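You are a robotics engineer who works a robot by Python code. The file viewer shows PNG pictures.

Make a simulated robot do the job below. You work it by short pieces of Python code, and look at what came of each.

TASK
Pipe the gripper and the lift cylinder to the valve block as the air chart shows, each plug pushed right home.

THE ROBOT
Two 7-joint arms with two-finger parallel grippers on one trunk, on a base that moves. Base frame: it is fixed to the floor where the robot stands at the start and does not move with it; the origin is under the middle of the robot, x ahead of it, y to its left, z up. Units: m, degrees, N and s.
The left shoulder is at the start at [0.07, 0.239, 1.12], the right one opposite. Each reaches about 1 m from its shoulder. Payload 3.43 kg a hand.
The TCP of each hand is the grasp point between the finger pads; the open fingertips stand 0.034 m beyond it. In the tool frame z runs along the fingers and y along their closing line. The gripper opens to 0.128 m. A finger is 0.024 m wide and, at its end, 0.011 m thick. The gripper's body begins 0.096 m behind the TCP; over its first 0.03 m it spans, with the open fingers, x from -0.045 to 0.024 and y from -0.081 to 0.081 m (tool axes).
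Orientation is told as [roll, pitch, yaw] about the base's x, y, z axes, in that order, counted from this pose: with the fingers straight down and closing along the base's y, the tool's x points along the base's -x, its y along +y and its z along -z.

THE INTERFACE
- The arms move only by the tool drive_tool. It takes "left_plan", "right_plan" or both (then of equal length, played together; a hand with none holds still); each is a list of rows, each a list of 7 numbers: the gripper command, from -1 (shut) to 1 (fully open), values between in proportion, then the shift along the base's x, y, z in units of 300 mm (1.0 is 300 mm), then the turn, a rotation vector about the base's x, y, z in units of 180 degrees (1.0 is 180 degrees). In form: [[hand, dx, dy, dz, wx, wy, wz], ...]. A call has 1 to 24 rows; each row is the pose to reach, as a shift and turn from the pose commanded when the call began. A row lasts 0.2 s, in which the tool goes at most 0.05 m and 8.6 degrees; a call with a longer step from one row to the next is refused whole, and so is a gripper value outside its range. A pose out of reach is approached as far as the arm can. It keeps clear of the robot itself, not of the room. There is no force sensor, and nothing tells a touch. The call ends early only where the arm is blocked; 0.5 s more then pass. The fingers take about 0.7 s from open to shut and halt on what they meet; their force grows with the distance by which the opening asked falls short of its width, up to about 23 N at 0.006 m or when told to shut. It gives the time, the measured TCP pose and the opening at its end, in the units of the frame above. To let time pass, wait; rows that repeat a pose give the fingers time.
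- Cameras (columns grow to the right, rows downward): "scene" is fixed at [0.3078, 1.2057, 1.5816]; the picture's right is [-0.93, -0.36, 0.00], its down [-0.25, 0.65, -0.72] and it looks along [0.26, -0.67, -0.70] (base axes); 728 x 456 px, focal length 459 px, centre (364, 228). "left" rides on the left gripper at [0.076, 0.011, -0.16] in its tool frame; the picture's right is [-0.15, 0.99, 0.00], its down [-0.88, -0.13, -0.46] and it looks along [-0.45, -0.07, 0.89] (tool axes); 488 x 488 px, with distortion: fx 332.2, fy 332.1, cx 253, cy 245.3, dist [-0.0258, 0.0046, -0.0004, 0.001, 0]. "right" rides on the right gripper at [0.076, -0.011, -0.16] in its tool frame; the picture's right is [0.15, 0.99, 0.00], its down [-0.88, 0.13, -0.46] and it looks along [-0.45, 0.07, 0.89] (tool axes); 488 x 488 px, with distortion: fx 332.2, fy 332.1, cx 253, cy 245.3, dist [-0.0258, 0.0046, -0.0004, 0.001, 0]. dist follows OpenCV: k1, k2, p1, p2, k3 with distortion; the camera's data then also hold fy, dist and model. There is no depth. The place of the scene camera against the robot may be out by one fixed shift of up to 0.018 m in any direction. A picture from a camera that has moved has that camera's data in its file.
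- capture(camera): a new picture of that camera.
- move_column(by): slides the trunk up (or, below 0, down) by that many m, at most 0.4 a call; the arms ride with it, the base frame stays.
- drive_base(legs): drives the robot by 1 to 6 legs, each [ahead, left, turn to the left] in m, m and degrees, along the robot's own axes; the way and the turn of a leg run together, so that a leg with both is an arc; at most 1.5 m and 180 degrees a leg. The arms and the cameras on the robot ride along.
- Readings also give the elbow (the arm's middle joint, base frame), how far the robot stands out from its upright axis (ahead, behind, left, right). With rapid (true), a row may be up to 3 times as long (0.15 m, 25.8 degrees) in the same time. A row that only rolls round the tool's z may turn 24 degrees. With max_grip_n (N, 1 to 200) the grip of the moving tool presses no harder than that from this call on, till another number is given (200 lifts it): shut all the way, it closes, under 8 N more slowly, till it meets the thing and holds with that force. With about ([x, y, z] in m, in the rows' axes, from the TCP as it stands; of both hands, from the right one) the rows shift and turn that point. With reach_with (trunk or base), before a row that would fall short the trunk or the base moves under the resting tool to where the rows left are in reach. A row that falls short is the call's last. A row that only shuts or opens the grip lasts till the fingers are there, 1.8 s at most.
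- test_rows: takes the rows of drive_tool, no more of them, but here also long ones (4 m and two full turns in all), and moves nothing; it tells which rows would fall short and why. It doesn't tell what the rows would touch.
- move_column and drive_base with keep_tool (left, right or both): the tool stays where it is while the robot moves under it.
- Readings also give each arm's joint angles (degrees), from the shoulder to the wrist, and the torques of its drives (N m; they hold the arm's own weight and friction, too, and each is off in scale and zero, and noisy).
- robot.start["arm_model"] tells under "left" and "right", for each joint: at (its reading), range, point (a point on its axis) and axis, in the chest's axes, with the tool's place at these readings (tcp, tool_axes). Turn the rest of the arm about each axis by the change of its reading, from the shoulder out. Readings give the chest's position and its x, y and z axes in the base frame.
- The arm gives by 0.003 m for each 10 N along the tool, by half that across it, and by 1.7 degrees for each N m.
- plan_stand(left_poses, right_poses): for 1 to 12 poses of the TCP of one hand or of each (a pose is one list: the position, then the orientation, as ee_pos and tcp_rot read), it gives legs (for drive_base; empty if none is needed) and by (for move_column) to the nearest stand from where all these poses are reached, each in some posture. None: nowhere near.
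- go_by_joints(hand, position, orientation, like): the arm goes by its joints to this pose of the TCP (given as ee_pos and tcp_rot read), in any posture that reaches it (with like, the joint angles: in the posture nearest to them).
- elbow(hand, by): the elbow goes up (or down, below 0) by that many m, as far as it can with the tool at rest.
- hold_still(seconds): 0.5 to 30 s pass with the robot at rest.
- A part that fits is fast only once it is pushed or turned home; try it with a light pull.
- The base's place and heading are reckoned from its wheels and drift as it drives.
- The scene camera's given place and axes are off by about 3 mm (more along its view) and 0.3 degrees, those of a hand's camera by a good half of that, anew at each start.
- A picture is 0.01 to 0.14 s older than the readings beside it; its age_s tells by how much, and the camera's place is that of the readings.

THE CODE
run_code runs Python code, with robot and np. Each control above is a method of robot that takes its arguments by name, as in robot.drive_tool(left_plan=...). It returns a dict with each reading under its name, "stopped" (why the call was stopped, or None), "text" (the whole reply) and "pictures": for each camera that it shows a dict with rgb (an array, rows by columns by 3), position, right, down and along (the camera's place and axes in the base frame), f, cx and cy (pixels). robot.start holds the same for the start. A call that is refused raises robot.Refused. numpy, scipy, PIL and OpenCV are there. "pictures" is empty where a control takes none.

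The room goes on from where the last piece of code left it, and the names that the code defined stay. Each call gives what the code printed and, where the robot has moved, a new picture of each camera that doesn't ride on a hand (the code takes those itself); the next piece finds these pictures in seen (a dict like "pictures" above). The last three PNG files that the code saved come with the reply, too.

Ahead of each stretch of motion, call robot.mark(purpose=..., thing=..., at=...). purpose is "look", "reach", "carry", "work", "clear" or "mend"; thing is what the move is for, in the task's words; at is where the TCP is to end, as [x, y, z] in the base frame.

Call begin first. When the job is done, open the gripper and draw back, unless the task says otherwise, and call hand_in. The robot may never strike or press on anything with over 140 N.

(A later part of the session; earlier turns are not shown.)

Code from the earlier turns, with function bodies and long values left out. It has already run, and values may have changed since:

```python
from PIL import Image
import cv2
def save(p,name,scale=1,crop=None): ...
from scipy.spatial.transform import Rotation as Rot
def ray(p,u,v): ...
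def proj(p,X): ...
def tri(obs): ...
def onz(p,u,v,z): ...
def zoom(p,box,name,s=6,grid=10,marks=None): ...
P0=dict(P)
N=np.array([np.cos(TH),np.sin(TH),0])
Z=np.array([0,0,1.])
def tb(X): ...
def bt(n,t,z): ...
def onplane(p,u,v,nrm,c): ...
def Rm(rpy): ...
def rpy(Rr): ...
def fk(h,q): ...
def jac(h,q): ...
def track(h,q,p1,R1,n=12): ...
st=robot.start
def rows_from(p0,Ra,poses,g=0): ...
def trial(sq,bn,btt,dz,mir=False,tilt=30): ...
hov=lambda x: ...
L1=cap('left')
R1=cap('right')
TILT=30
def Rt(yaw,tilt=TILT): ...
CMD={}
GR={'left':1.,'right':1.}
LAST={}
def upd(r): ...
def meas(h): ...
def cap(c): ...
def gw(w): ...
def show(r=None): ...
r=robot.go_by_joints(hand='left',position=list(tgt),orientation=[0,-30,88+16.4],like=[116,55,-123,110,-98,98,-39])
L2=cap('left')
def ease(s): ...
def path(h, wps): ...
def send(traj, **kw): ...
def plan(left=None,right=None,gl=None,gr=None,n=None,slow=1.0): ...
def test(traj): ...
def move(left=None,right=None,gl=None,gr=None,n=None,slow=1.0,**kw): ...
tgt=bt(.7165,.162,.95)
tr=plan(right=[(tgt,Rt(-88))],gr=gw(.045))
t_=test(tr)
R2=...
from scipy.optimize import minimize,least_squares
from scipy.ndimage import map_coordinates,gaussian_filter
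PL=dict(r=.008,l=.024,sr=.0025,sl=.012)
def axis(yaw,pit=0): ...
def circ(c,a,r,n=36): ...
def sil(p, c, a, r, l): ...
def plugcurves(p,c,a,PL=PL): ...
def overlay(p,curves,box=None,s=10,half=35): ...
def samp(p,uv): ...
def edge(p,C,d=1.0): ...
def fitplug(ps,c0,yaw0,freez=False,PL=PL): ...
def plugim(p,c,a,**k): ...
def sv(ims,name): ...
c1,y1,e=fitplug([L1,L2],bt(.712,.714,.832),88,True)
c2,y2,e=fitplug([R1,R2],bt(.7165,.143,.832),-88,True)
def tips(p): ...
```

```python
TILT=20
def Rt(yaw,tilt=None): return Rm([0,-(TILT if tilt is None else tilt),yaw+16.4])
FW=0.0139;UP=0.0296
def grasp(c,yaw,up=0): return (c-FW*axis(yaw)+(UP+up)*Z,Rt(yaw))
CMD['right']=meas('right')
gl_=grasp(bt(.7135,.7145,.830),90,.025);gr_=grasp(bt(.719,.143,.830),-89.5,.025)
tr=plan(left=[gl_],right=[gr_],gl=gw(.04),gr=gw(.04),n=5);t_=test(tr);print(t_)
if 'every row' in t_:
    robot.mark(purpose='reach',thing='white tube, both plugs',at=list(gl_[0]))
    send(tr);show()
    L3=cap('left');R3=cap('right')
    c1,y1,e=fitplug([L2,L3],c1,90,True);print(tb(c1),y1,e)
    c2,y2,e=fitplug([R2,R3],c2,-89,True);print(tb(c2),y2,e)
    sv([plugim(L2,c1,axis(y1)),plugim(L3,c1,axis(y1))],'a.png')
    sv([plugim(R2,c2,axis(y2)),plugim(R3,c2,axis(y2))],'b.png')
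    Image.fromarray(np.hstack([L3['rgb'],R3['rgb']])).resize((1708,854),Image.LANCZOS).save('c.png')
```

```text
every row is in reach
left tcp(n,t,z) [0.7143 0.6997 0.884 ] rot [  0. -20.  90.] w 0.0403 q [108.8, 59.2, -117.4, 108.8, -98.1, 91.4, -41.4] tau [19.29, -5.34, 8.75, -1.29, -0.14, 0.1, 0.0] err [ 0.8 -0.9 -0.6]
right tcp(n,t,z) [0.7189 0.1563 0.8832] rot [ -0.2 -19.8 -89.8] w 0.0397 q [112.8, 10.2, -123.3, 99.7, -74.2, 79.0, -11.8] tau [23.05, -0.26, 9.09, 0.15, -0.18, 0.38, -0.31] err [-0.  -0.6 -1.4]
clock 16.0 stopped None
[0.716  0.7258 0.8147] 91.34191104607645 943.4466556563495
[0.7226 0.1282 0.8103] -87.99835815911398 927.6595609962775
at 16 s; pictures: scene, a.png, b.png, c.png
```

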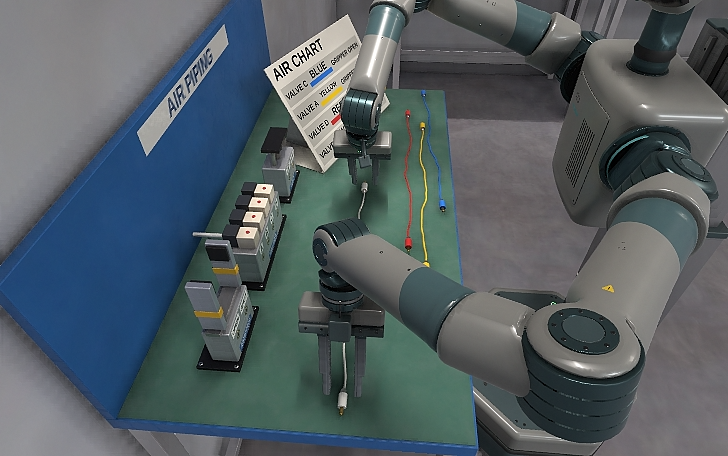

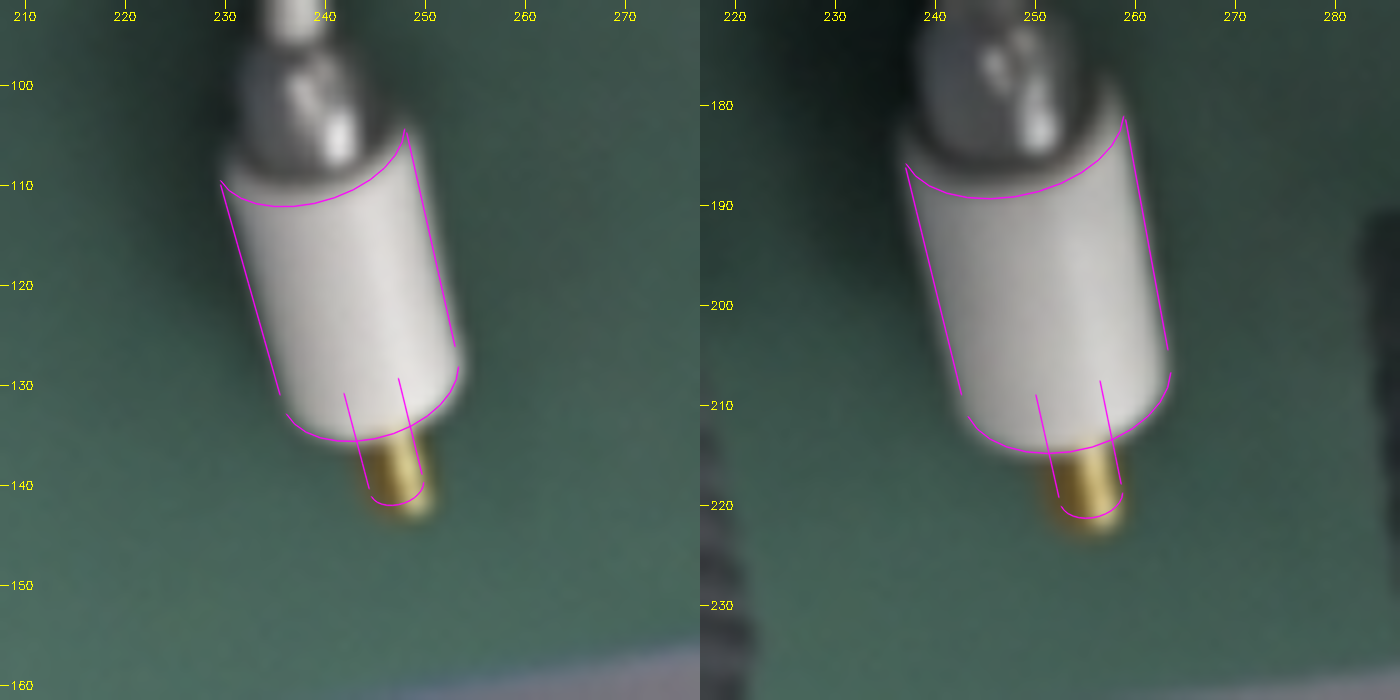

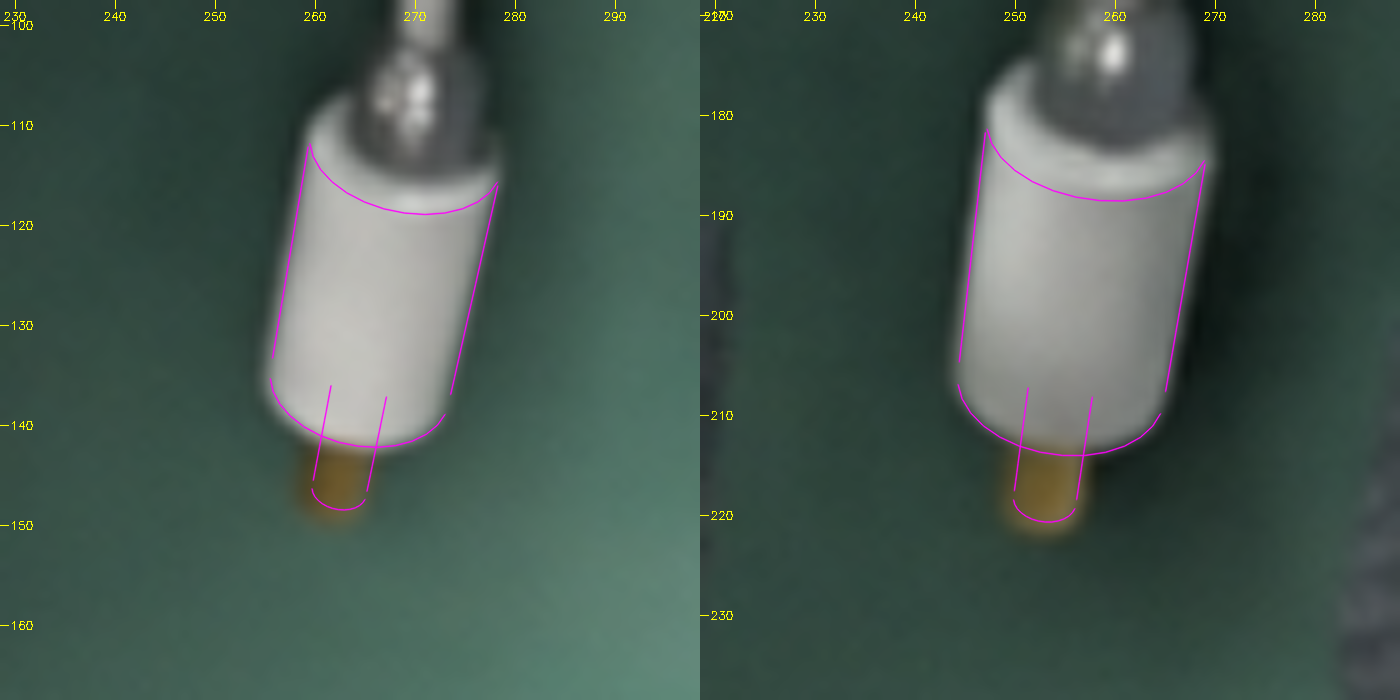

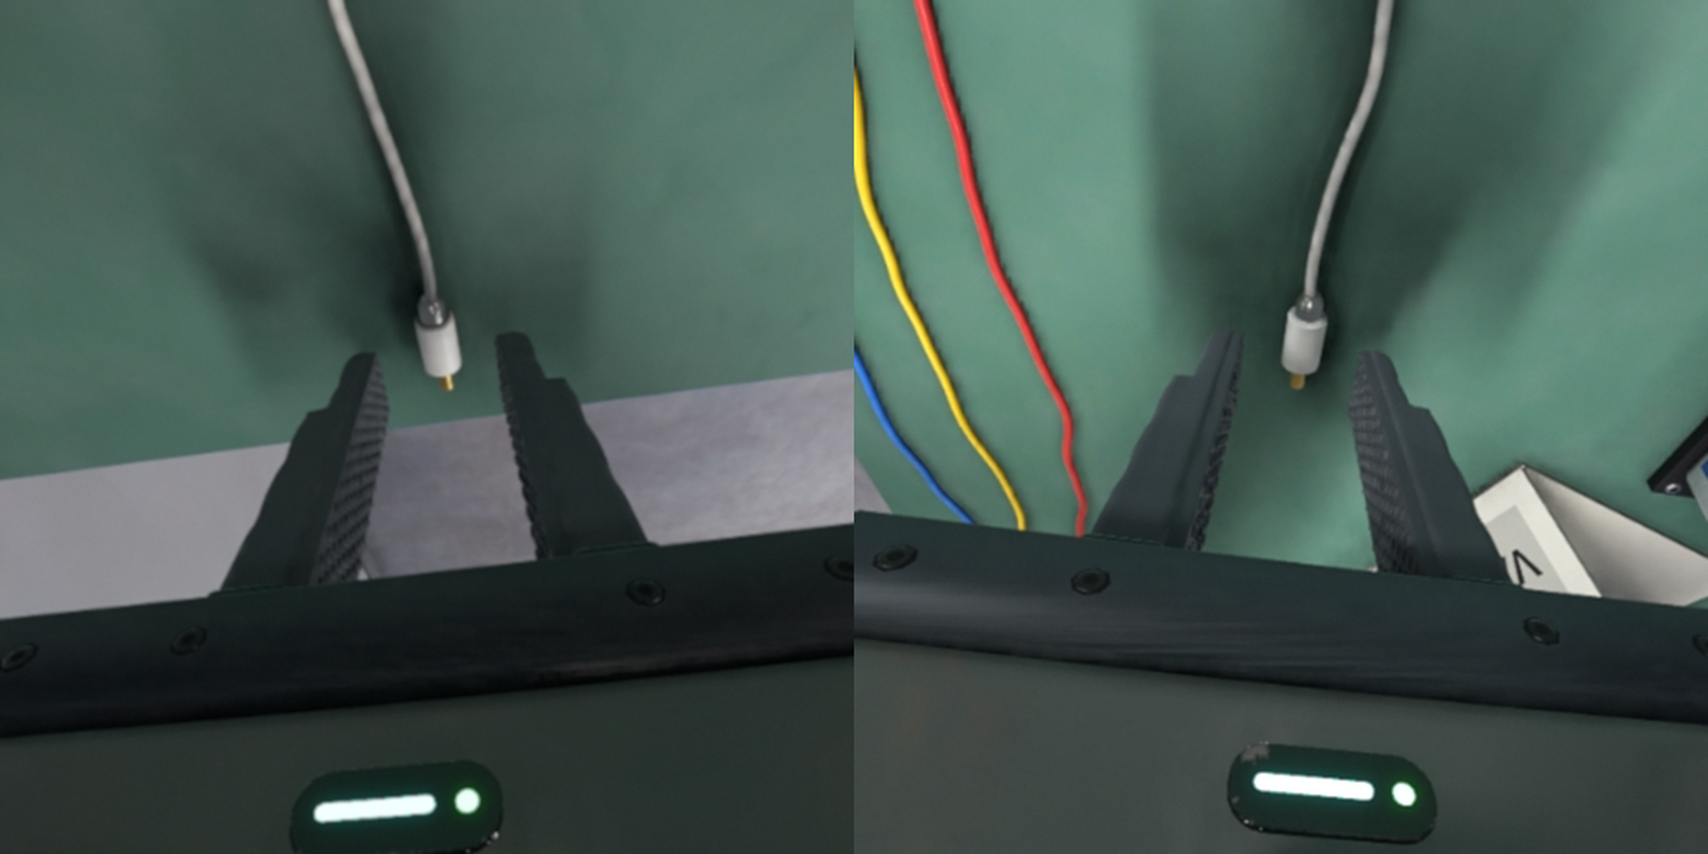

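```python
def tipz(p,s):
    c=proj(p,p['tcp']+p['R']@np.array([0,s*p['w']/2,.034])).astype(int)
    return zoom(p,(c[0]-20,c[1]-27,c[0]+20,c[1]+27),None,9)
sv([tipz(p,s) for p in(L2,L3) for s in(-1,1)],'a.png')
sv([tipz(p,s) for p in(R1,R3) for s in(-1,1)],'b.png')
for p in (L2,L3,R1,R3): print([np.round(proj(p,t[1:3]),1).tolist() for t in tips(p)[::-1]])
for p in (L1,L2,L3,R1,R2,R3):
    print(p['R'].T@(p['position']-p['tcp']), Rot.from_matrix(p['R'].T@np.stack([p['right'],p['down'],p['along']],1)).as_rotvec(degrees=True))
```

```text
Traceback (most recent call last):
  File "code16", line 6, in <module>
    sv([tipz(p,s) for p in(R1,R3) for s in(-1,1)],'b.png')
        ~~~~^^^^^
  File "code16", line 3, in tipz
    c=proj(p,p['tcp']+p['R']@np.array([0,s*p['w']/2,.034])).astype(int)
                                           ~^^^^^
KeyError: 'w'
at 16 s; pictures: a.png
```

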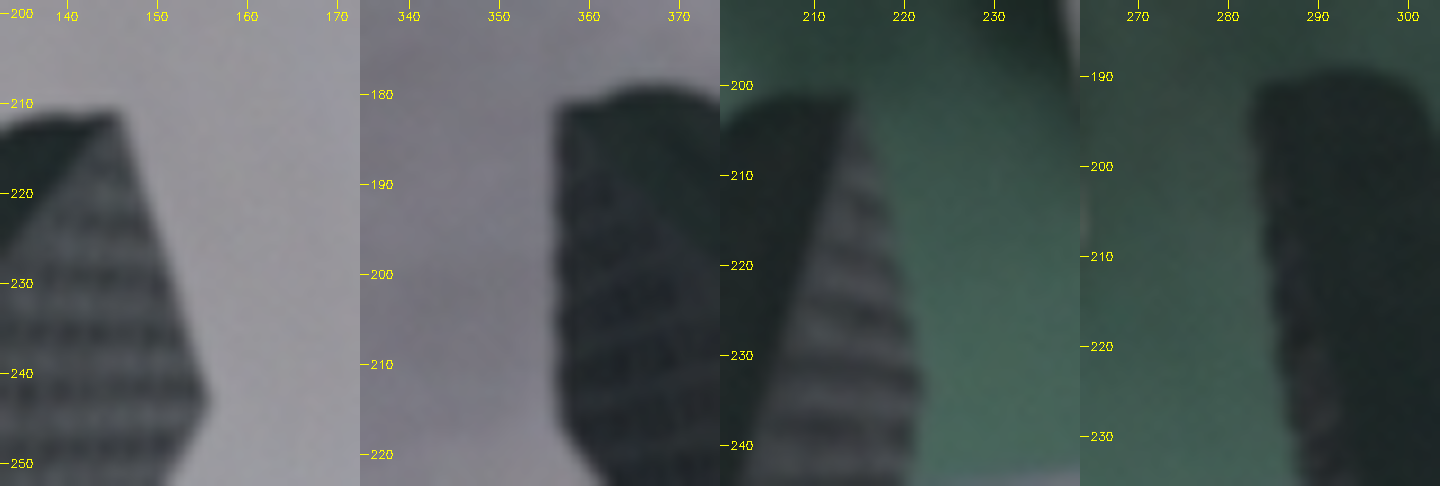

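```python
L1['w']=R1['w']=.128
sv([tipz(p,s) for p in(R1,R3) for s in(-1,1)],'b.png')
for p in (L2,L3,R1,R3): print([np.round(proj(p,t[1:3]),1).tolist() for t in tips(p)[::-1]])
for p in (L1,L2,L3,R1,R2,R3):
    print(p['R'].T@(p['position']-p['tcp']), Rot.from_matrix(p['R'].T@np.stack([p['right'],p['down'],p['along']],1)).as_rotvec(degrees=True))
PL['sr']=.003
for p,h in((L0:=P0['left'],'left'),(R0_:=P0['right'],'right')):
    p['tcp']=np.array(st[h+'_ee_pos']);p['R']=Rm(st[h+'_tcp_rot']);p['hand']=h;p['w']=.128
S0=P0['scene']
VW={'L0':L0,'R0':R0_,'L1':L1,'R1':R1,'L2':L2,'R2':R2,'L3':L3,'R3':R3,'S':S0}
init={('wh1','L1'):(266,220),('wh1','L2'):None,('wh1','L3'):None,('wh2','L0'):(192.5,281),('wh2','R1'):(161,256),('wh2','R2'):None,('wh2','R3'):None,
('yel1','L0'):(313,118),('yel1','L1'):(31,155),('yel1','R1'):(343,188.5),('red1','L0'):(273.5,168),('red1','R1'):(291,206),('blue1','L0'):(156,157),('blue1','R0'):(444.5,221.5),('blue1','R1'):(203.5,138),
('yel2','R0'):(221.5,274),('yel2','R2'):(129,274.5),('red2','R0'):(186.5,300.5),
('wh1','S'):(342.5,399.5),('wh2','S'):(364.5,186),('yel1','S'):(425.7,267),('red1','S'):(408,243),('blue1','S'):(442,204),('yel2','S'):(422,125),('red2','S'):(407.3,113)}
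OBS={};ims=[]
for (nm,v),uv in init.items():
    p=VW[v];yw=90 if nm[-1]=='1' else -90
    c0=onz(p,*(uv if uv else proj(p,c1 if nm=='wh1' else c2)),.829)
    c,y,e=fitplug([p],c0,yw);OBS[nm,v]=proj(p,c);print(nm,v,tb(c),round(y,1),round(e))
    ims.append(cv2.resize(plugim(p,c,axis(y),s=8,half=16 if v[1:] not in('2','3') or nm=='yel2' else 28),(256,256)))
while len(ims)%6: ims.append(ims[0]*0)
Image.fromarray(np.vstack([np.hstack(ims[i:i+6]) for i in range(0,len(ims),6)])).save('a.png')
```

```text
[[[158.4, 242.7], [147.8, 208.7]], [[355.5, 215.7], [355.1, 178.8]]]
[[[224.4, 235.6], [217.2, 200.7]], [[286.6, 227.3], [282.5, 191.4]]]
[[[150.6, 215.9], [151.0, 178.8]], [[348.6, 242.7], [359.3, 208.5]]]
[[[217.6, 227.1], [221.5, 191.2]], [[279.0, 235.4], [286.2, 200.3]]]
[ 0.0752  0.0086 -0.1604] [-20.0666 -23.3006  96.2477]
[ 0.075   0.0116 -0.1605] [-20.0037 -23.1424  96.4827]
[ 0.0763  0.0117 -0.1598] [-19.9758 -23.2169  96.4135]
[ 0.0748 -0.012  -0.1593] [-22.342  -19.2413  79.893 ]
[ 0.0755 -0.0094 -0.1591] [-22.2046 -19.3646  80.0205]
[ 0.0765 -0.01   -0.159 ] [-22.3482 -19.3615  79.9002]
wh1 L1 [0.7129 0.714  0.829 ] 89.0 552
wh1 L2 [0.7144 0.7149 0.829 ] 89.6 466
wh1 L3 [0.7155 0.7136 0.829 ] 89.8 412
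wh2 L0 [0.7183 0.1446 0.829 ] -90.6 581
wh2 R1 [0.7181 0.1428 0.829 ] -87.9 576
wh2 R2 [0.7205 0.1437 0.829 ] -89.0 407
wh2 R3 [0.7215 0.1456 0.829 ] -89.6 420
yel1 L0 [0.5635 0.4106 0.829 ] 88.3 415
yel1 L1 [0.5663 0.4087 0.829 ] 88.6 390
yel1 R1 [0.5656 0.4074 0.829 ] 105.0 378
red1 L0 [0.6023 0.339  0.829 ] 88.7 321
red1 R1 [0.6029 0.3361 0.829 ] 92.9 278
blue1 L0 [0.5201 0.1991 0.829 ] 96.9 304
blue1 R0 [0.5228 0.1987 0.829 ] 100.9 277
blue1 R1 [0.5218 0.1977 0.829 ] 92.2 205
yel2 R0 [ 0.5653 -0.1613  0.829 ] -86.1 391
yel2 R2 [ 0.5654 -0.159   0.829 ] -74.8 321
red2 R0 [ 0.613  -0.2311  0.829 ] -106.5 267
wh1 S [0.7034 0.7204 0.829 ] 90.0 858
wh2 S [0.7149 0.1485 0.829 ] -83.8 851
yel1 S [0.5592 0.4121 0.829 ] 90.0 527
red1 S [0.5988 0.3408 0.829 ] 90.9 461
blue1 S [0.5171 0.197  0.829 ] 82.7 330
yel2 S [ 0.5632 -0.1606  0.829 ] -87.9 599
red2 S [ 0.6094 -0.2282  0.829 ] -88.0 339
at 16 s; pictures: b.png, a.png
```

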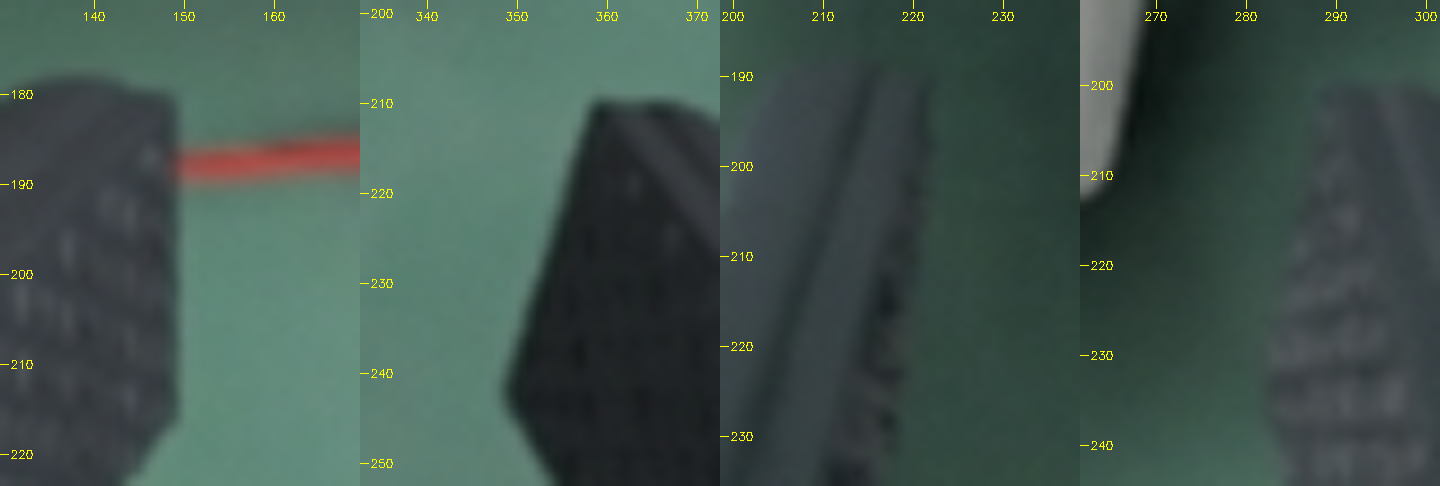

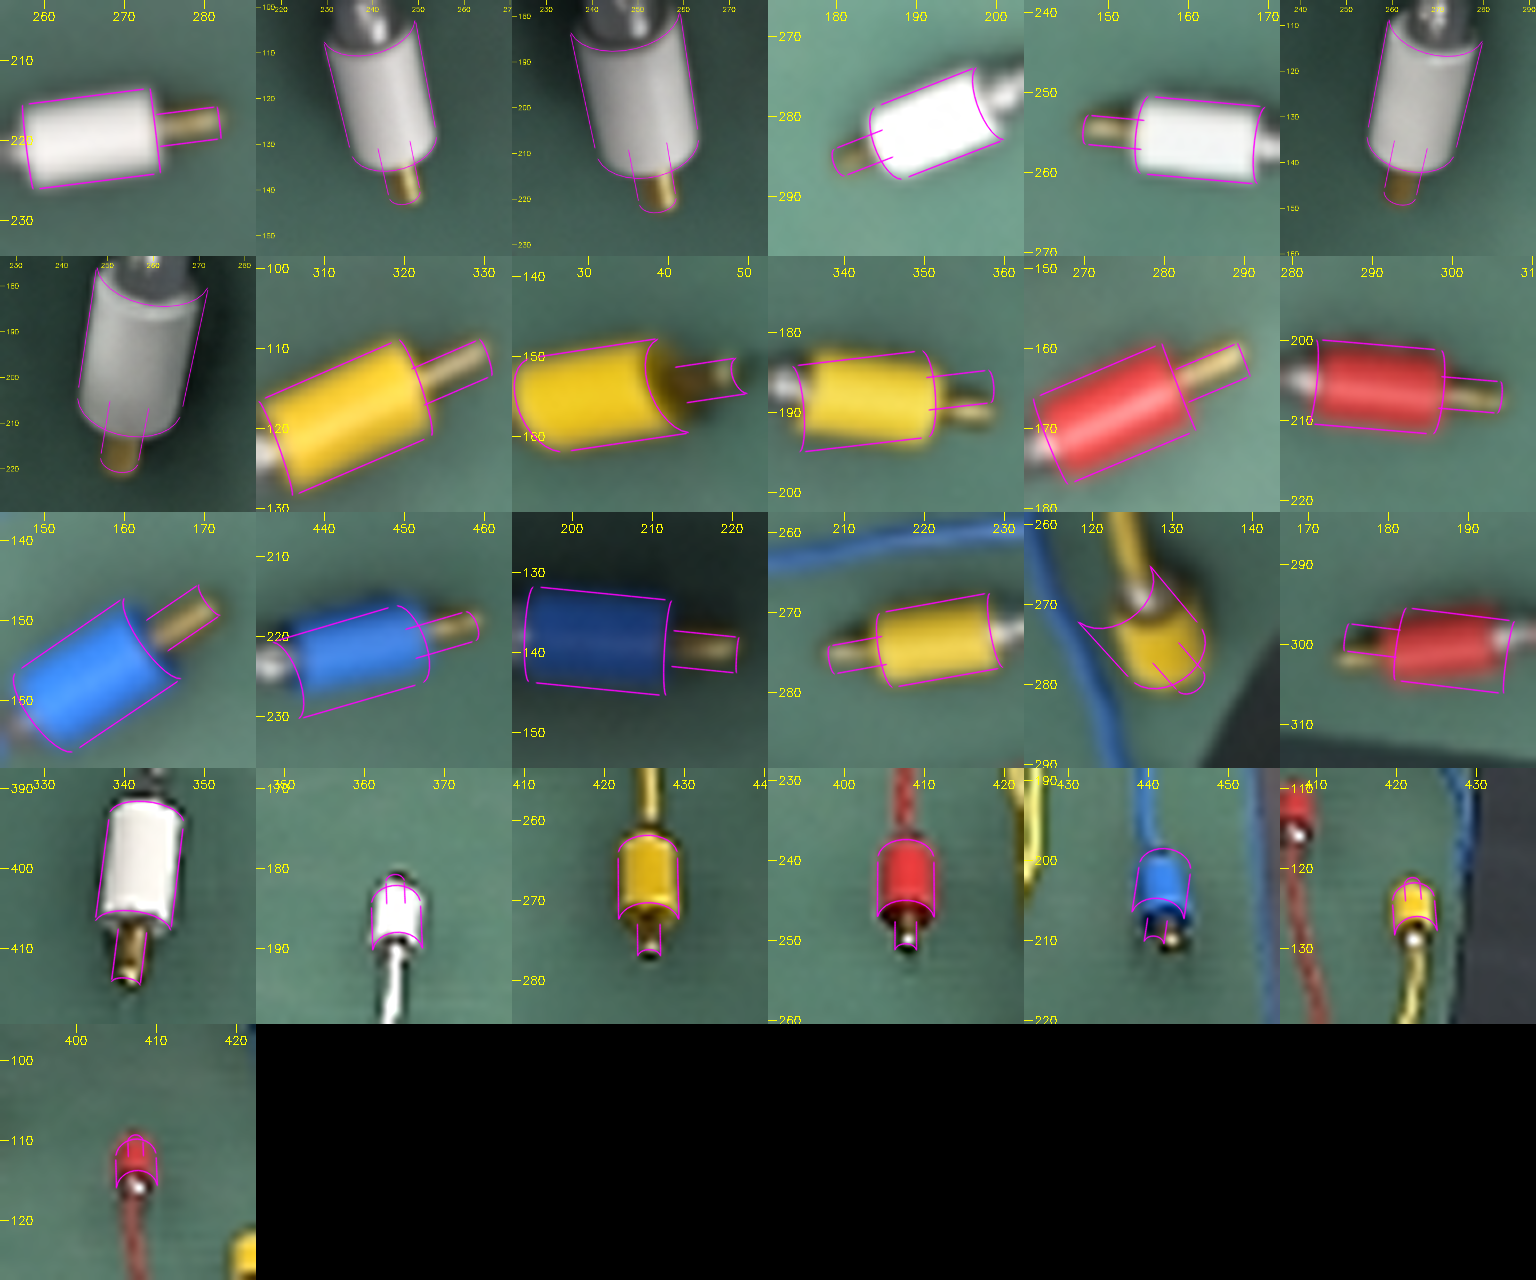

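```python
L3b=cap('left');R3b=cap('right')
for a,b in((L3,L3b),(R3,R3b)): print(a['position'],b['position'],a['along'],b['along'],a['age_s'],b['age_s'])
def camR(p): return np.stack([p['right'],p['down'],p['along']],1)
ph=np.arctan2(.1468,.9891);th=np.arcsin(.4549)
def nomR(s):
    rt=np.array([-s*np.sin(ph),np.cos(ph),0]);rad=np.array([np.cos(ph),s*np.sin(ph),0])
    al=-np.sin(th)*rad+np.cos(th)*Z;return np.stack([rt,np.cross(al,rt),al],1)
NOM={'left':(np.array([.0758,.0112,-.1598]),nomR(1)),'right':(np.array([.0758,-.0112,-.1598]),nomR(-1))}
for k,p in VW.items():
    if k!='S': print(k,p['R'].T@(p['position']-p['tcp'])-NOM[p['hand']][0],Rot.from_matrix(p['R'].T@camR(p)@NOM[p['hand']][1].T).as_rotvec(degrees=True))
c,y,e=fitplug([L3b],bt(.7155,.7136,.829),90);print(tb(c),y,proj(L3b,c),OBS['wh1','L3'])
c,y,e=fitplug([R3b],bt(.7215,.1456,.829),-90);print(tb(c),y,proj(R3b,c),OBS['wh2','R3'])
```

```text
[0.5121 0.7484 1.0081] [0.5121 0.7484 1.0081] [-0.1407  0.7167 -0.6831] [-0.1407  0.7167 -0.6831] 0.027 0.027
[0.6005 0.4708 1.0069] [0.6005 0.4708 1.0069] [ 0.268  -0.6783 -0.6842] [ 0.268  -0.6783 -0.6842] 0.029 0.029
L0 [-0.     -0.0012  0.    ] [ 0.0642  0.0023 -0.0146]
R0 [-0.     -0.0006  0.0009] [-0.1787 -0.0915 -0.0359]
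L1 [-0.0006 -0.0026 -0.0006] [ 0.0693 -0.1042 -0.1332]
R1 [-0.001  -0.0008  0.0005] [-0.0184 -0.0364 -0.0335]
L2 [-0.0008  0.0004 -0.0007] [-0.0496  0.0378  0.0601]
R2 [-0.0003  0.0018  0.0007] [ 0.1176 -0.0273  0.1255]
L3 [ 0.0005  0.0005 -0.    ] [0.0295 0.0107 0.0129]
R3 [0.0007 0.0012 0.0008] [ 0.0429 -0.122   0.0008]
[0.7155 0.7137 0.829 ] 89.8510211564659 [249.5662 194.4531] [249.5586 194.4128]
[0.7215 0.1456 0.829 ] -89.61249966413449 [257.3441 191.5882] [257.3508 191.5809]
at 16 s; pictures: none, as the robot has not moved
```

```python
FING=[('left',.128,-1,1,(145.8,210.8)),('left',.128,-1,-1,(155.9,243.2)),('left',.128,1,1,(356.2,180.6)),('left',.128,1,-1,(356.3,216)),
('right',.128,-1,1,(149.3,180)),('right',.128,-1,-1,(149.5,216)),('right',.128,1,1,(358.6,209.7)),('right',.128,1,-1,(348.4,242.5)),
('left',.04,-1,1,(214.7,200.6)),('left',.04,-1,-1,(222.6,235)),('left',.04,1,1,(282.2,191.2)),
('right',.04,-1,1,(222.3,190.5)),('right',.04,1,1,(288,200.3)),('right',.04,1,-1,(281.8,234.5))]
def rv(v): return Rot.from_rotvec(np.radians(v)).as_matrix()
def mkcam(p,pos,Rc):
    q={k:p[k] for k in('f','cx','cy','fy','dist','rgb','lab','w','hand') if k in p};q.update(position=pos,right=Rc[:,0],down=Rc[:,1],along=Rc[:,2]);return q
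def tcp_from_cam(p):
    o,Rc=NOM[p['hand']];Rr=camR(p)@Rc.T;Rr=Rot.from_matrix(Rr).as_matrix();return p['position']-Rr@o,Rr
def tcp_avg(p):
    a,Ra=tcp_from_cam(p);Rr=Rot.from_matrix([Ra,p['R']]).mean().as_matrix()
    return (p['position']-Rr@NOM[p['hand']][0]+p['tcp'])/2,Rr
names=sorted({k[0] for k in OBS});views=[v for v in VW if v!='S']
def ba(mode):
    base={v:(tcp_avg(VW[v]) if mode=='avg' else tcp_from_cam(VW[v]) if mode=='cam' else (VW[v]['tcp'],VW[v]['R'])) for v in views}
    def unpack(x):
        i=0;d={}
        for k,n in[('left',6),('right',6),('S',6),('drift',3),('z',3),('pad',3)]+[(v,6) for v in views]+[(nm,2) for nm in names]:
            d[k]=x[i:i+n];i+=n
        return d
    P0_={nm:np.mean([tb(onz(VW[v],*uv,.829)) for (n_,v),uv in OBS.items() if n_==nm],0) for nm in names}
    def res(x,ret=False):
        d=unpack(x);cams={};r=[]
        Rd=rv([0,0,d['drift'][2]]);td=np.r_[d['drift'][:2],0]*1e-3
        for v in views:
            h=VW[v]['hand'];p,Rr=base[v];p=p+d[v][:3]*1e-3;Rr=rv(d[v][3:])@Rr
            if v[1]=='0': p=Rd@p+td;Rr=Rd@Rr
            cams[v]=mkcam(VW[v],p+Rr@(NOM[h][0]+d[h][:3]*1e-3),Rr@rv(d[h][3:])@NOM[h][1])
            r+=list(d[v][:3]/.5)+list(d[v][3:]/.06)
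        cams['S']=mkcam(S0,S0['position']+d['S'][:3]*1e-3,rv(d['S'][3:])@camR(S0))
        r+=list(d['S'][:3]/9)+list(d['S'][3:]/.35)+list(d['drift']/[4,4,.4])+list(d['z'][1:]/1.5)+list(d['pad']/[.7,.7,.7])
        for h in('left','right'): r+=list(d[h][:3]/1.3)+list(d[h][3:]/.15)
        X={nm:bt(P0_[nm][0]+d[nm][0]*1e-3,P0_[nm][1]+d[nm][1]*1e-3,.829+1e-3*(d['z'][0]+d['z'][1]*(P0_[nm][0]-.65)+d['z'][2]*(P0_[nm][1]-.3))) for nm in names}
        e={k:proj(cams[k[1]],X[k[0]])-uv for k,uv in OBS.items()}
        for k,v in e.items(): r+=list(v/(.8 if k in(('yel2','R2'),('blue1','R0'),('wh2','R3')) else .4))
        fe=[]
        for h,w,s,sx,uv in FING:
            c=mkcam(L2,NOM[h][0]+d[h][:3]*1e-3,rv(d[h][3:])@NOM[h][1])
            fe.append(proj(c,[sx*(.012+d['pad'][0]*1e-3),s*(w/2+d['pad'][1]*1e-3),.034+d['pad'][2]*1e-3])-uv);r+=list(fe[-1]/.5)
        return (d,X,e,fe,cams) if ret else np.array(r)
    s=least_squares(res,np.zeros(27+6*len(views)+2*len(names)));d,X,e,fe,cams=res(s.x,True)
    sd=unpack(np.sqrt(np.diag(np.linalg.inv(s.jac.T@s.jac))))
    print(mode,'cost',s.cost)
    for k in('left','right','S','drift','z','pad'): print(' ',k,np.round(d[k],2),np.round(sd[k],2))
    for nm in names: print(' ',nm,tb(X[nm]))
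    return d,X,e,fe,cams
for m in('cam','tcp','avg'): d,X,e,fe,cams=ba(m)
print(np.round(fe,1).tolist());print({k:np.round(v,1).tolist() for k,v in e.items()})
```

```text
cam cost 21.442881862677098
  left [-0.51  0.75  0.72 -0.06 -0.01 -0.05] [0.43 0.43 0.63 0.11 0.1  0.08]
  right [-0.31 -0.25 -0.68 -0.04  0.01 -0.04] [0.42 0.4  0.65 0.1  0.1  0.08]
  S [ 7.51 -0.43 -1.52  0.1  -0.45 -0.47] [3.7  2.2  4.21 0.18 0.26 0.09]
  drift [-0.24  0.41 -0.29] [1.17 1.42 0.14]
  z [-1.97 -0.22 -0.17] [1.1  1.47 1.25]
  pad [-0.42  0.52 -0.42] [0.09 0.15 0.59]
  blue1 [0.523  0.1975 0.8271]
  red1 [0.6053 0.3373 0.827 ]
  red2 [ 0.6126 -0.2339  0.8271]
  wh1 [0.714  0.716  0.8269]
  wh2 [0.721  0.1424 0.827 ]
  yel1 [0.567  0.4093 0.827 ]
  yel2 [ 0.5654 -0.1637  0.8271]
tcp cost 19.65942892826073
  left [-0.16  1.08  0.81  0.02 -0.11 -0.02] [0.43 0.43 0.64 0.11 0.1  0.08]
  right [-0.36 -0.01 -0.9   0.01  0.06  0.03] [0.42 0.4  0.65 0.1  0.1  0.08]
  S [ 6.81  3.78 -0.35  0.07 -0.48 -0.59] [3.71 2.21 4.22 0.18 0.26 0.09]
  drift [-2.28 -0.62 -0.31] [1.17 1.42 0.14]
  z [-4.19 -0.03 -0.73] [1.1  1.47 1.25]
  pad [-0.41  0.55 -0.41] [0.09 0.15 0.59]
  blue1 [0.5214 0.1973 0.8249]
  red1 [0.6044 0.3376 0.8248]
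  red2 [ 0.6105 -0.2366  0.8252]
  wh1 [0.7146 0.7179 0.8245]
  wh2 [0.7202 0.1414 0.8249]
  yel1 [0.566  0.4101 0.8247]
  yel2 [ 0.5634 -0.1661  0.8252]
avg cost 19.287335338325335
  left [-0.32  0.9   0.75 -0.03 -0.06 -0.04] [0.43 0.43 0.63 0.11 0.1  0.08]
  right [-0.32 -0.14 -0.8  -0.02  0.03 -0.01] [0.42 0.4  0.65 0.1  0.1  0.08]
  S [ 7.09  1.8  -0.95  0.08 -0.47 -0.53] [3.7  2.2  4.21 0.18 0.26 0.09]
  drift [-1.22 -0.19 -0.3 ] [1.17 1.42 0.14]
  z [-3.18 -0.12 -0.41] [1.1  1.47 1.25]
  pad [-0.41  0.54 -0.43] [0.09 0.15 0.59]
  blue1 [0.5222 0.1974 0.8259]
  red1 [0.6049 0.3375 0.8258]
  red2 [ 0.6116 -0.2354  0.826 ]
  wh1 [0.7143 0.7171 0.8256]
  wh2 [0.7207 0.1419 0.8259]
  yel1 [0.5665 0.4097 0.8258]
  yel2 [ 0.5644 -0.165   0.826 ]
[[-0.1, -0.3], [0.1, 0.3], [-0.3, 0.1], [-0.1, 0.5], [0.0, 0.3], [-0.5, -0.1], [-0.4, 0.3], [-0.4, 0.3], [0.5, -0.0], [-0.3, -0.4], [0.0, -0.2], [0.1, 0.1], [1.0, -0.3], [0.1, -0.6]]
{('wh1', 'L1'): [0.3, 0.1], ('wh1', 'L2'): [-0.1, -0.1], ('wh1', 'L3'): [0.2, -0.0], ('wh2', 'L0'): [0.1, -0.1], ('wh2', 'R1'): [-0.2, 0.1], ('wh2', 'R2'): [0.1, -0.1], ('wh2', 'R3'): [-0.6, 0.3], ('yel1', 'L0'): [-0.0, 0.1], ('yel1', 'L1'): [-0.2, 0.1], ('yel1', 'R1'): [0.3, -0.0], ('red1', 'L0'): [-0.1, -0.1], ('red1', 'R1'): [0.1, 0.4], ('blue1', 'L0'): [0.1, 0.3], ('blue1', 'R0'): [-0.1, -0.7], ('blue1', 'R1'): [-0.2, -0.1], ('yel2', 'R0'): [0.0, 0.0], ('yel2', 'R2'): [0.4, -0.0], ('red2', 'R0'): [0.1, -0.2], ('wh1', 'S'): [-0.1, -0.1], ('wh2', 'S'): [-0.1, -0.1], ('yel1', 'S'): [-0.1, -0.1], ('red1', 'S'): [0.3, -0.1], ('blue1', 'S'): [0.1, 0.7], ('yel2', 'S'): [0.2, -0.0], ('red2', 'S'): [-0.2, -0.2]}
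at 16 s; pictures: none, as the robot has not moved
```

```python
CAL={h:(NOM[h][0]+d[h][:3]*1e-3,rv(d[h][3:])@NOM[h][1]) for h in('left','right')}
SCAL=cams['S'];XP=dict(X);ZP=.826
def cal(p):
    t,Rr=tcp_avg(p);o,Rc=CAL[p['hand']];q=mkcam(p,t+Rr@o,Rr@Rc);q['tcp']=t;q['R']=Rr;return q
def look(h): return cal(cap(h))
def scene():
    p=cap('scene');return mkcam(p,SCAL['position'],camR(SCAL))
def corr(h,v,tgt,k=1.0):
    # command that brings the estimated tool (view v) to tgt
    return tgt[0]+k*(CMD[h][0]-v['tcp']),tgt[1]
vl,vr=cal(L3),cal(R3)
print(tb(vl['tcp']-CMD['left'][0]),tb(vr['tcp']-CMD['right'][0]))
gl_=corr('left',vl,grasp(XP['wh1'],90));gr_=corr('right',vr,grasp(XP['wh2'],-89.7))
tr=plan(left=[gl_],right=[gr_],gl=gw(.032),gr=gw(.032),n=4)
for h in tr: tr[h].append((-1,*tr[h][-1][1:]))
robot.mark(purpose='reach',thing='white tube, both plugs',at=list(gl_[0]))
send(tr);show()
L4=look('left');R4=look('right')
def both(a,b,name,box=(195,150,315,270),s=6): sv([zoom(a,box,None,s),zoom(b,box,None,s)],name)
both(L4,R4,'a.png')
```

```text
[ 0.0006 -0.0011 -0.0007] [ 0.0006 -0.0005 -0.0018]
left tcp(n,t,z) [0.7138 0.7038 0.8547] rot [  0.3 -19.9  89.8] w 0.0135 q [106.8, 58.9, -119.5, 108.0, -99.8, 88.1, -41.0] tau [19.17, -3.93, 8.38, -0.63, -0.09, 0.23, -0.02] err [ 0.  -0.5 -1.2]
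right tcp(n,t,z) [0.721  0.1537 0.8577] rot [ -0.5 -19.7 -89.7] w 0.0135 q [110.6, 9.7, -124.9, 99.1, -76.0, 76.9, -11.4] tau [23.27, 0.18, 9.24, 0.04, -0.12, 0.27, -0.22] err [ 1.  -2.6  0.4]
clock 17.7 stopped None
at 18 s; pictures: scene, a.png
```

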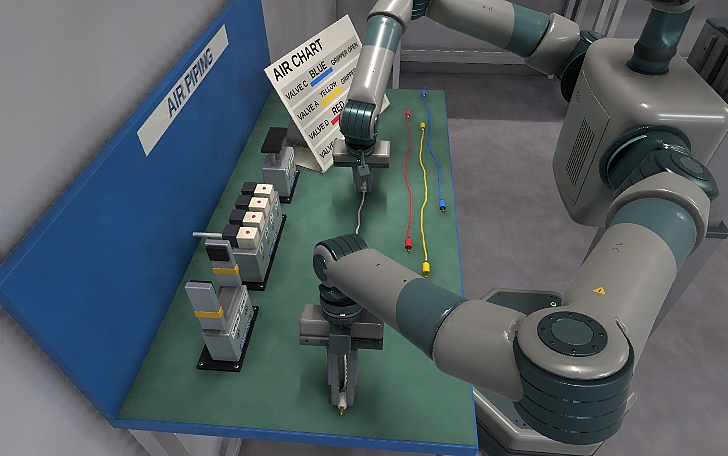

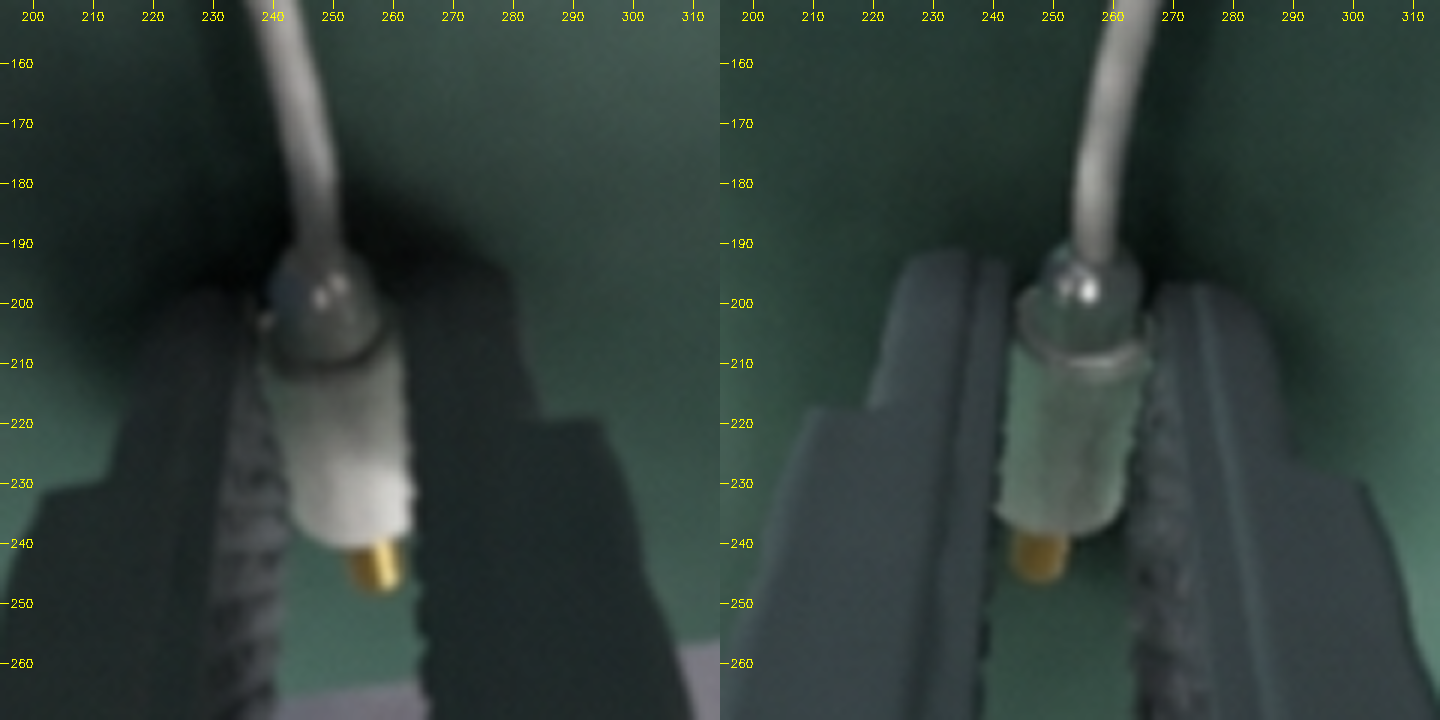

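```python
def fithand(v,yaw):
    # plug in the tool frame, taken while it still lies at bench height
    a=axis(yaw);Rr=v['R'];at=Rr.T@a;at[1]=0;at/=np.linalg.norm(at);a=Rr@at
    c0=v['tcp']+FW*a;c0=c0+(ZP-c0[2])*Z;ct=Rr.T@(c0-v['tcp']);ct[1]=0
    def mk(x): return v['tcp']+Rr@(ct+at*x[0]*1e-3+np.array([0,x[1]*1e-3,0]))
    def cost(x,d):
        b,s=plugcurves(v,mk(x),a)
        return -(edge(v,b[3][2:-2],d).mean()+.3*edge(v,b[2][2:-2],d).mean()*0+edge(v,b[2][3:-3],d).mean()+.5*sum(edge(v,C[7:],d).mean() for C in s[:2])+.7*edge(v,s[2],d).mean())
    g=[(cost((i,j),1),i,j) for i in np.arange(-5,5,.2) for j in np.arange(-1.2,1.3,.2)];_,i,j=min(g)
    c=mk((i,j));return dict(c=Rr.T@(c-v['tcp']),a=at,fw=(c-v['tcp'])@a)
HP={'left':fithand(L4,90),'right':fithand(R4,-89.7)};print(HP)
def held(v): h=HP[v['hand']];return v['tcp']+v['R']@h['c'],v['R']@h['a']
sv([plugim(L4,*held(L4)),plugim(R4,*held(R4))],'a.png')
for nm,uv in [('g1',(238,333.5)),('g2',(245.7,310)),('v1',(262.7,256.5)),('v2',(267.6,240.3)),('v3',(272.5,226)),('v4',(277.3,212)),('l1',(289,176)),('l2',(292.5,165))]:
    print(nm,tb(onplane(SCAL,*uv,N,0.909)))
for uv in ((238,360),(262.5,281),(289,195.5)): print(tb(onz(SCAL,*uv,.824)))
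print('l2',tri([(SCAL,292.5,165),(cams['R2'],957/2,448/2)]),tb(tri([(SCAL,292.5,165),(cams['R2'],957/2,448/2)])[0]))
print('chart',tb(tri([(SCAL,323,172.5),(cams['R2'],740/2,386/2)])[0]))
```

```text
{'left': {'c': array([-0.003 , -0.0002,  0.0325]), 'a': array([-0.94  ,  0.    ,  0.3412]), 'fw': np.float64(0.013900144506906268)}, 'right': {'c': array([-0.003 , -0.    ,  0.0341]), 'a': array([-0.9412,  0.    ,  0.3378]), 'fw': np.float64(0.014299239937248296)}}
g1 [0.909  0.63   0.8748]
g2 [0.909  0.578  0.8736]
v1 [0.909  0.4422 0.8736]
v2 [0.909  0.3962 0.875 ]
v3 [0.909  0.3494 0.873 ]
v4 [0.909  0.3003 0.8708]
l1 [0.909  0.1619 0.8687]
l2 [0.909  0.115  0.8686]
[0.9127 0.6538 0.824 ]
[0.9116 0.4675 0.824 ]
[0.9099 0.1853 0.824 ]
l2 (array([0.8363, 0.3722, 0.8739]), [0.0007149963656712323, 0.0007149963656712621]) [0.9074 0.1209 0.8739]
chart [0.8367 0.0823 0.8228]
at 18 s; pictures: a.png
```

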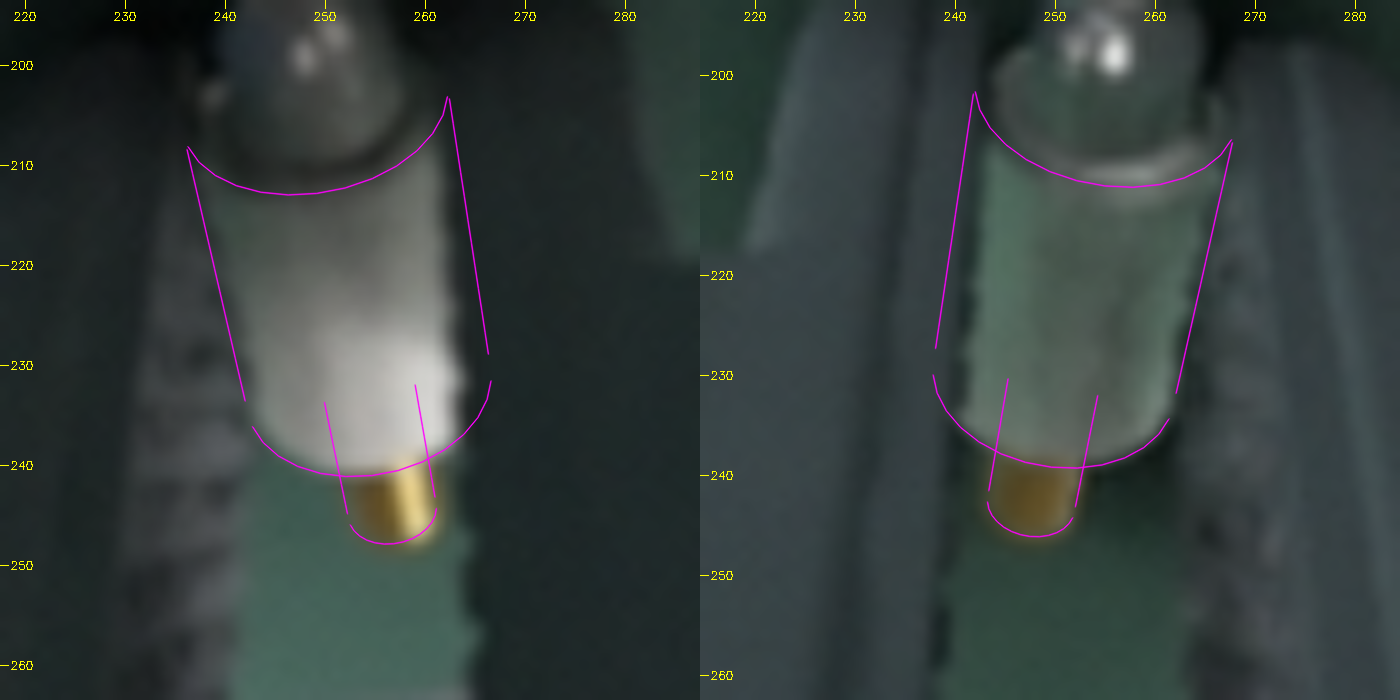

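```python
TIP=PL['l']/2+PL['sl']
def Rins(h,yaw=0,pit=0):
    at=HP[h]['a'];tilt=np.degrees(np.arctan2(at[2],-at[0]));return Rt(yaw,tilt+pit)
def tippose(h,tip,yaw=0,pit=0):
    Rr=Rins(h,yaw,pit);return np.array(tip)-Rr@(HP[h]['c']+TIP*HP[h]['a']),Rr
def up(h,dz,dn=0,dt=0): return CMD[h][0]+bt(dn,dt,dz),CMD[h][1]
wl=[up('left',.035,0,-.008),tippose('left',bt(.825,.505,.895))]
wr=[up('right',.035,0,.005),tippose('right',bt(.82,.145,.89))]
tr=plan(left=wl,right=wr);t_=test(tr);print(t_,len(tr['left']))
if 'every row' in t_:
    robot.mark(purpose='carry',thing='white tube',at=list(wl[-1][0]))
    send(tr);show()
    L5=look('left');R5=look('right');save(L5,'l.png',2.5,(0,60,488,380));save(R5,'r.png',2.5,(0,60,488,380))
```

```text
every row is in reach 16
left tcp(n,t,z) [0.788  0.5046 0.9234] rot [ -0.1 -19.7   0. ] w 0.0135 q [109.4, 48.3, -111.8, 113.4, -99.8, 70.0, -112.7] tau [21.32, -3.21, 9.21, -1.72, -0.23, -0.21, -0.01] err [ 0.9 -0.6 -1.1]
right tcp(n,t,z) [0.7827 0.1432 0.9204] rot [ -0.1 -19.4   0.1] w 0.0135 q [115.1, 24.5, -119.9, 109.5, -94.8, 62.2, -95.6] tau [21.34, -2.12, 10.21, -0.53, -0.31, 0.03, -0.37] err [ 1.  -1.8 -0.7]
clock 21.6 stopped None
at 22 s; pictures: scene, l.png, r.png
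```

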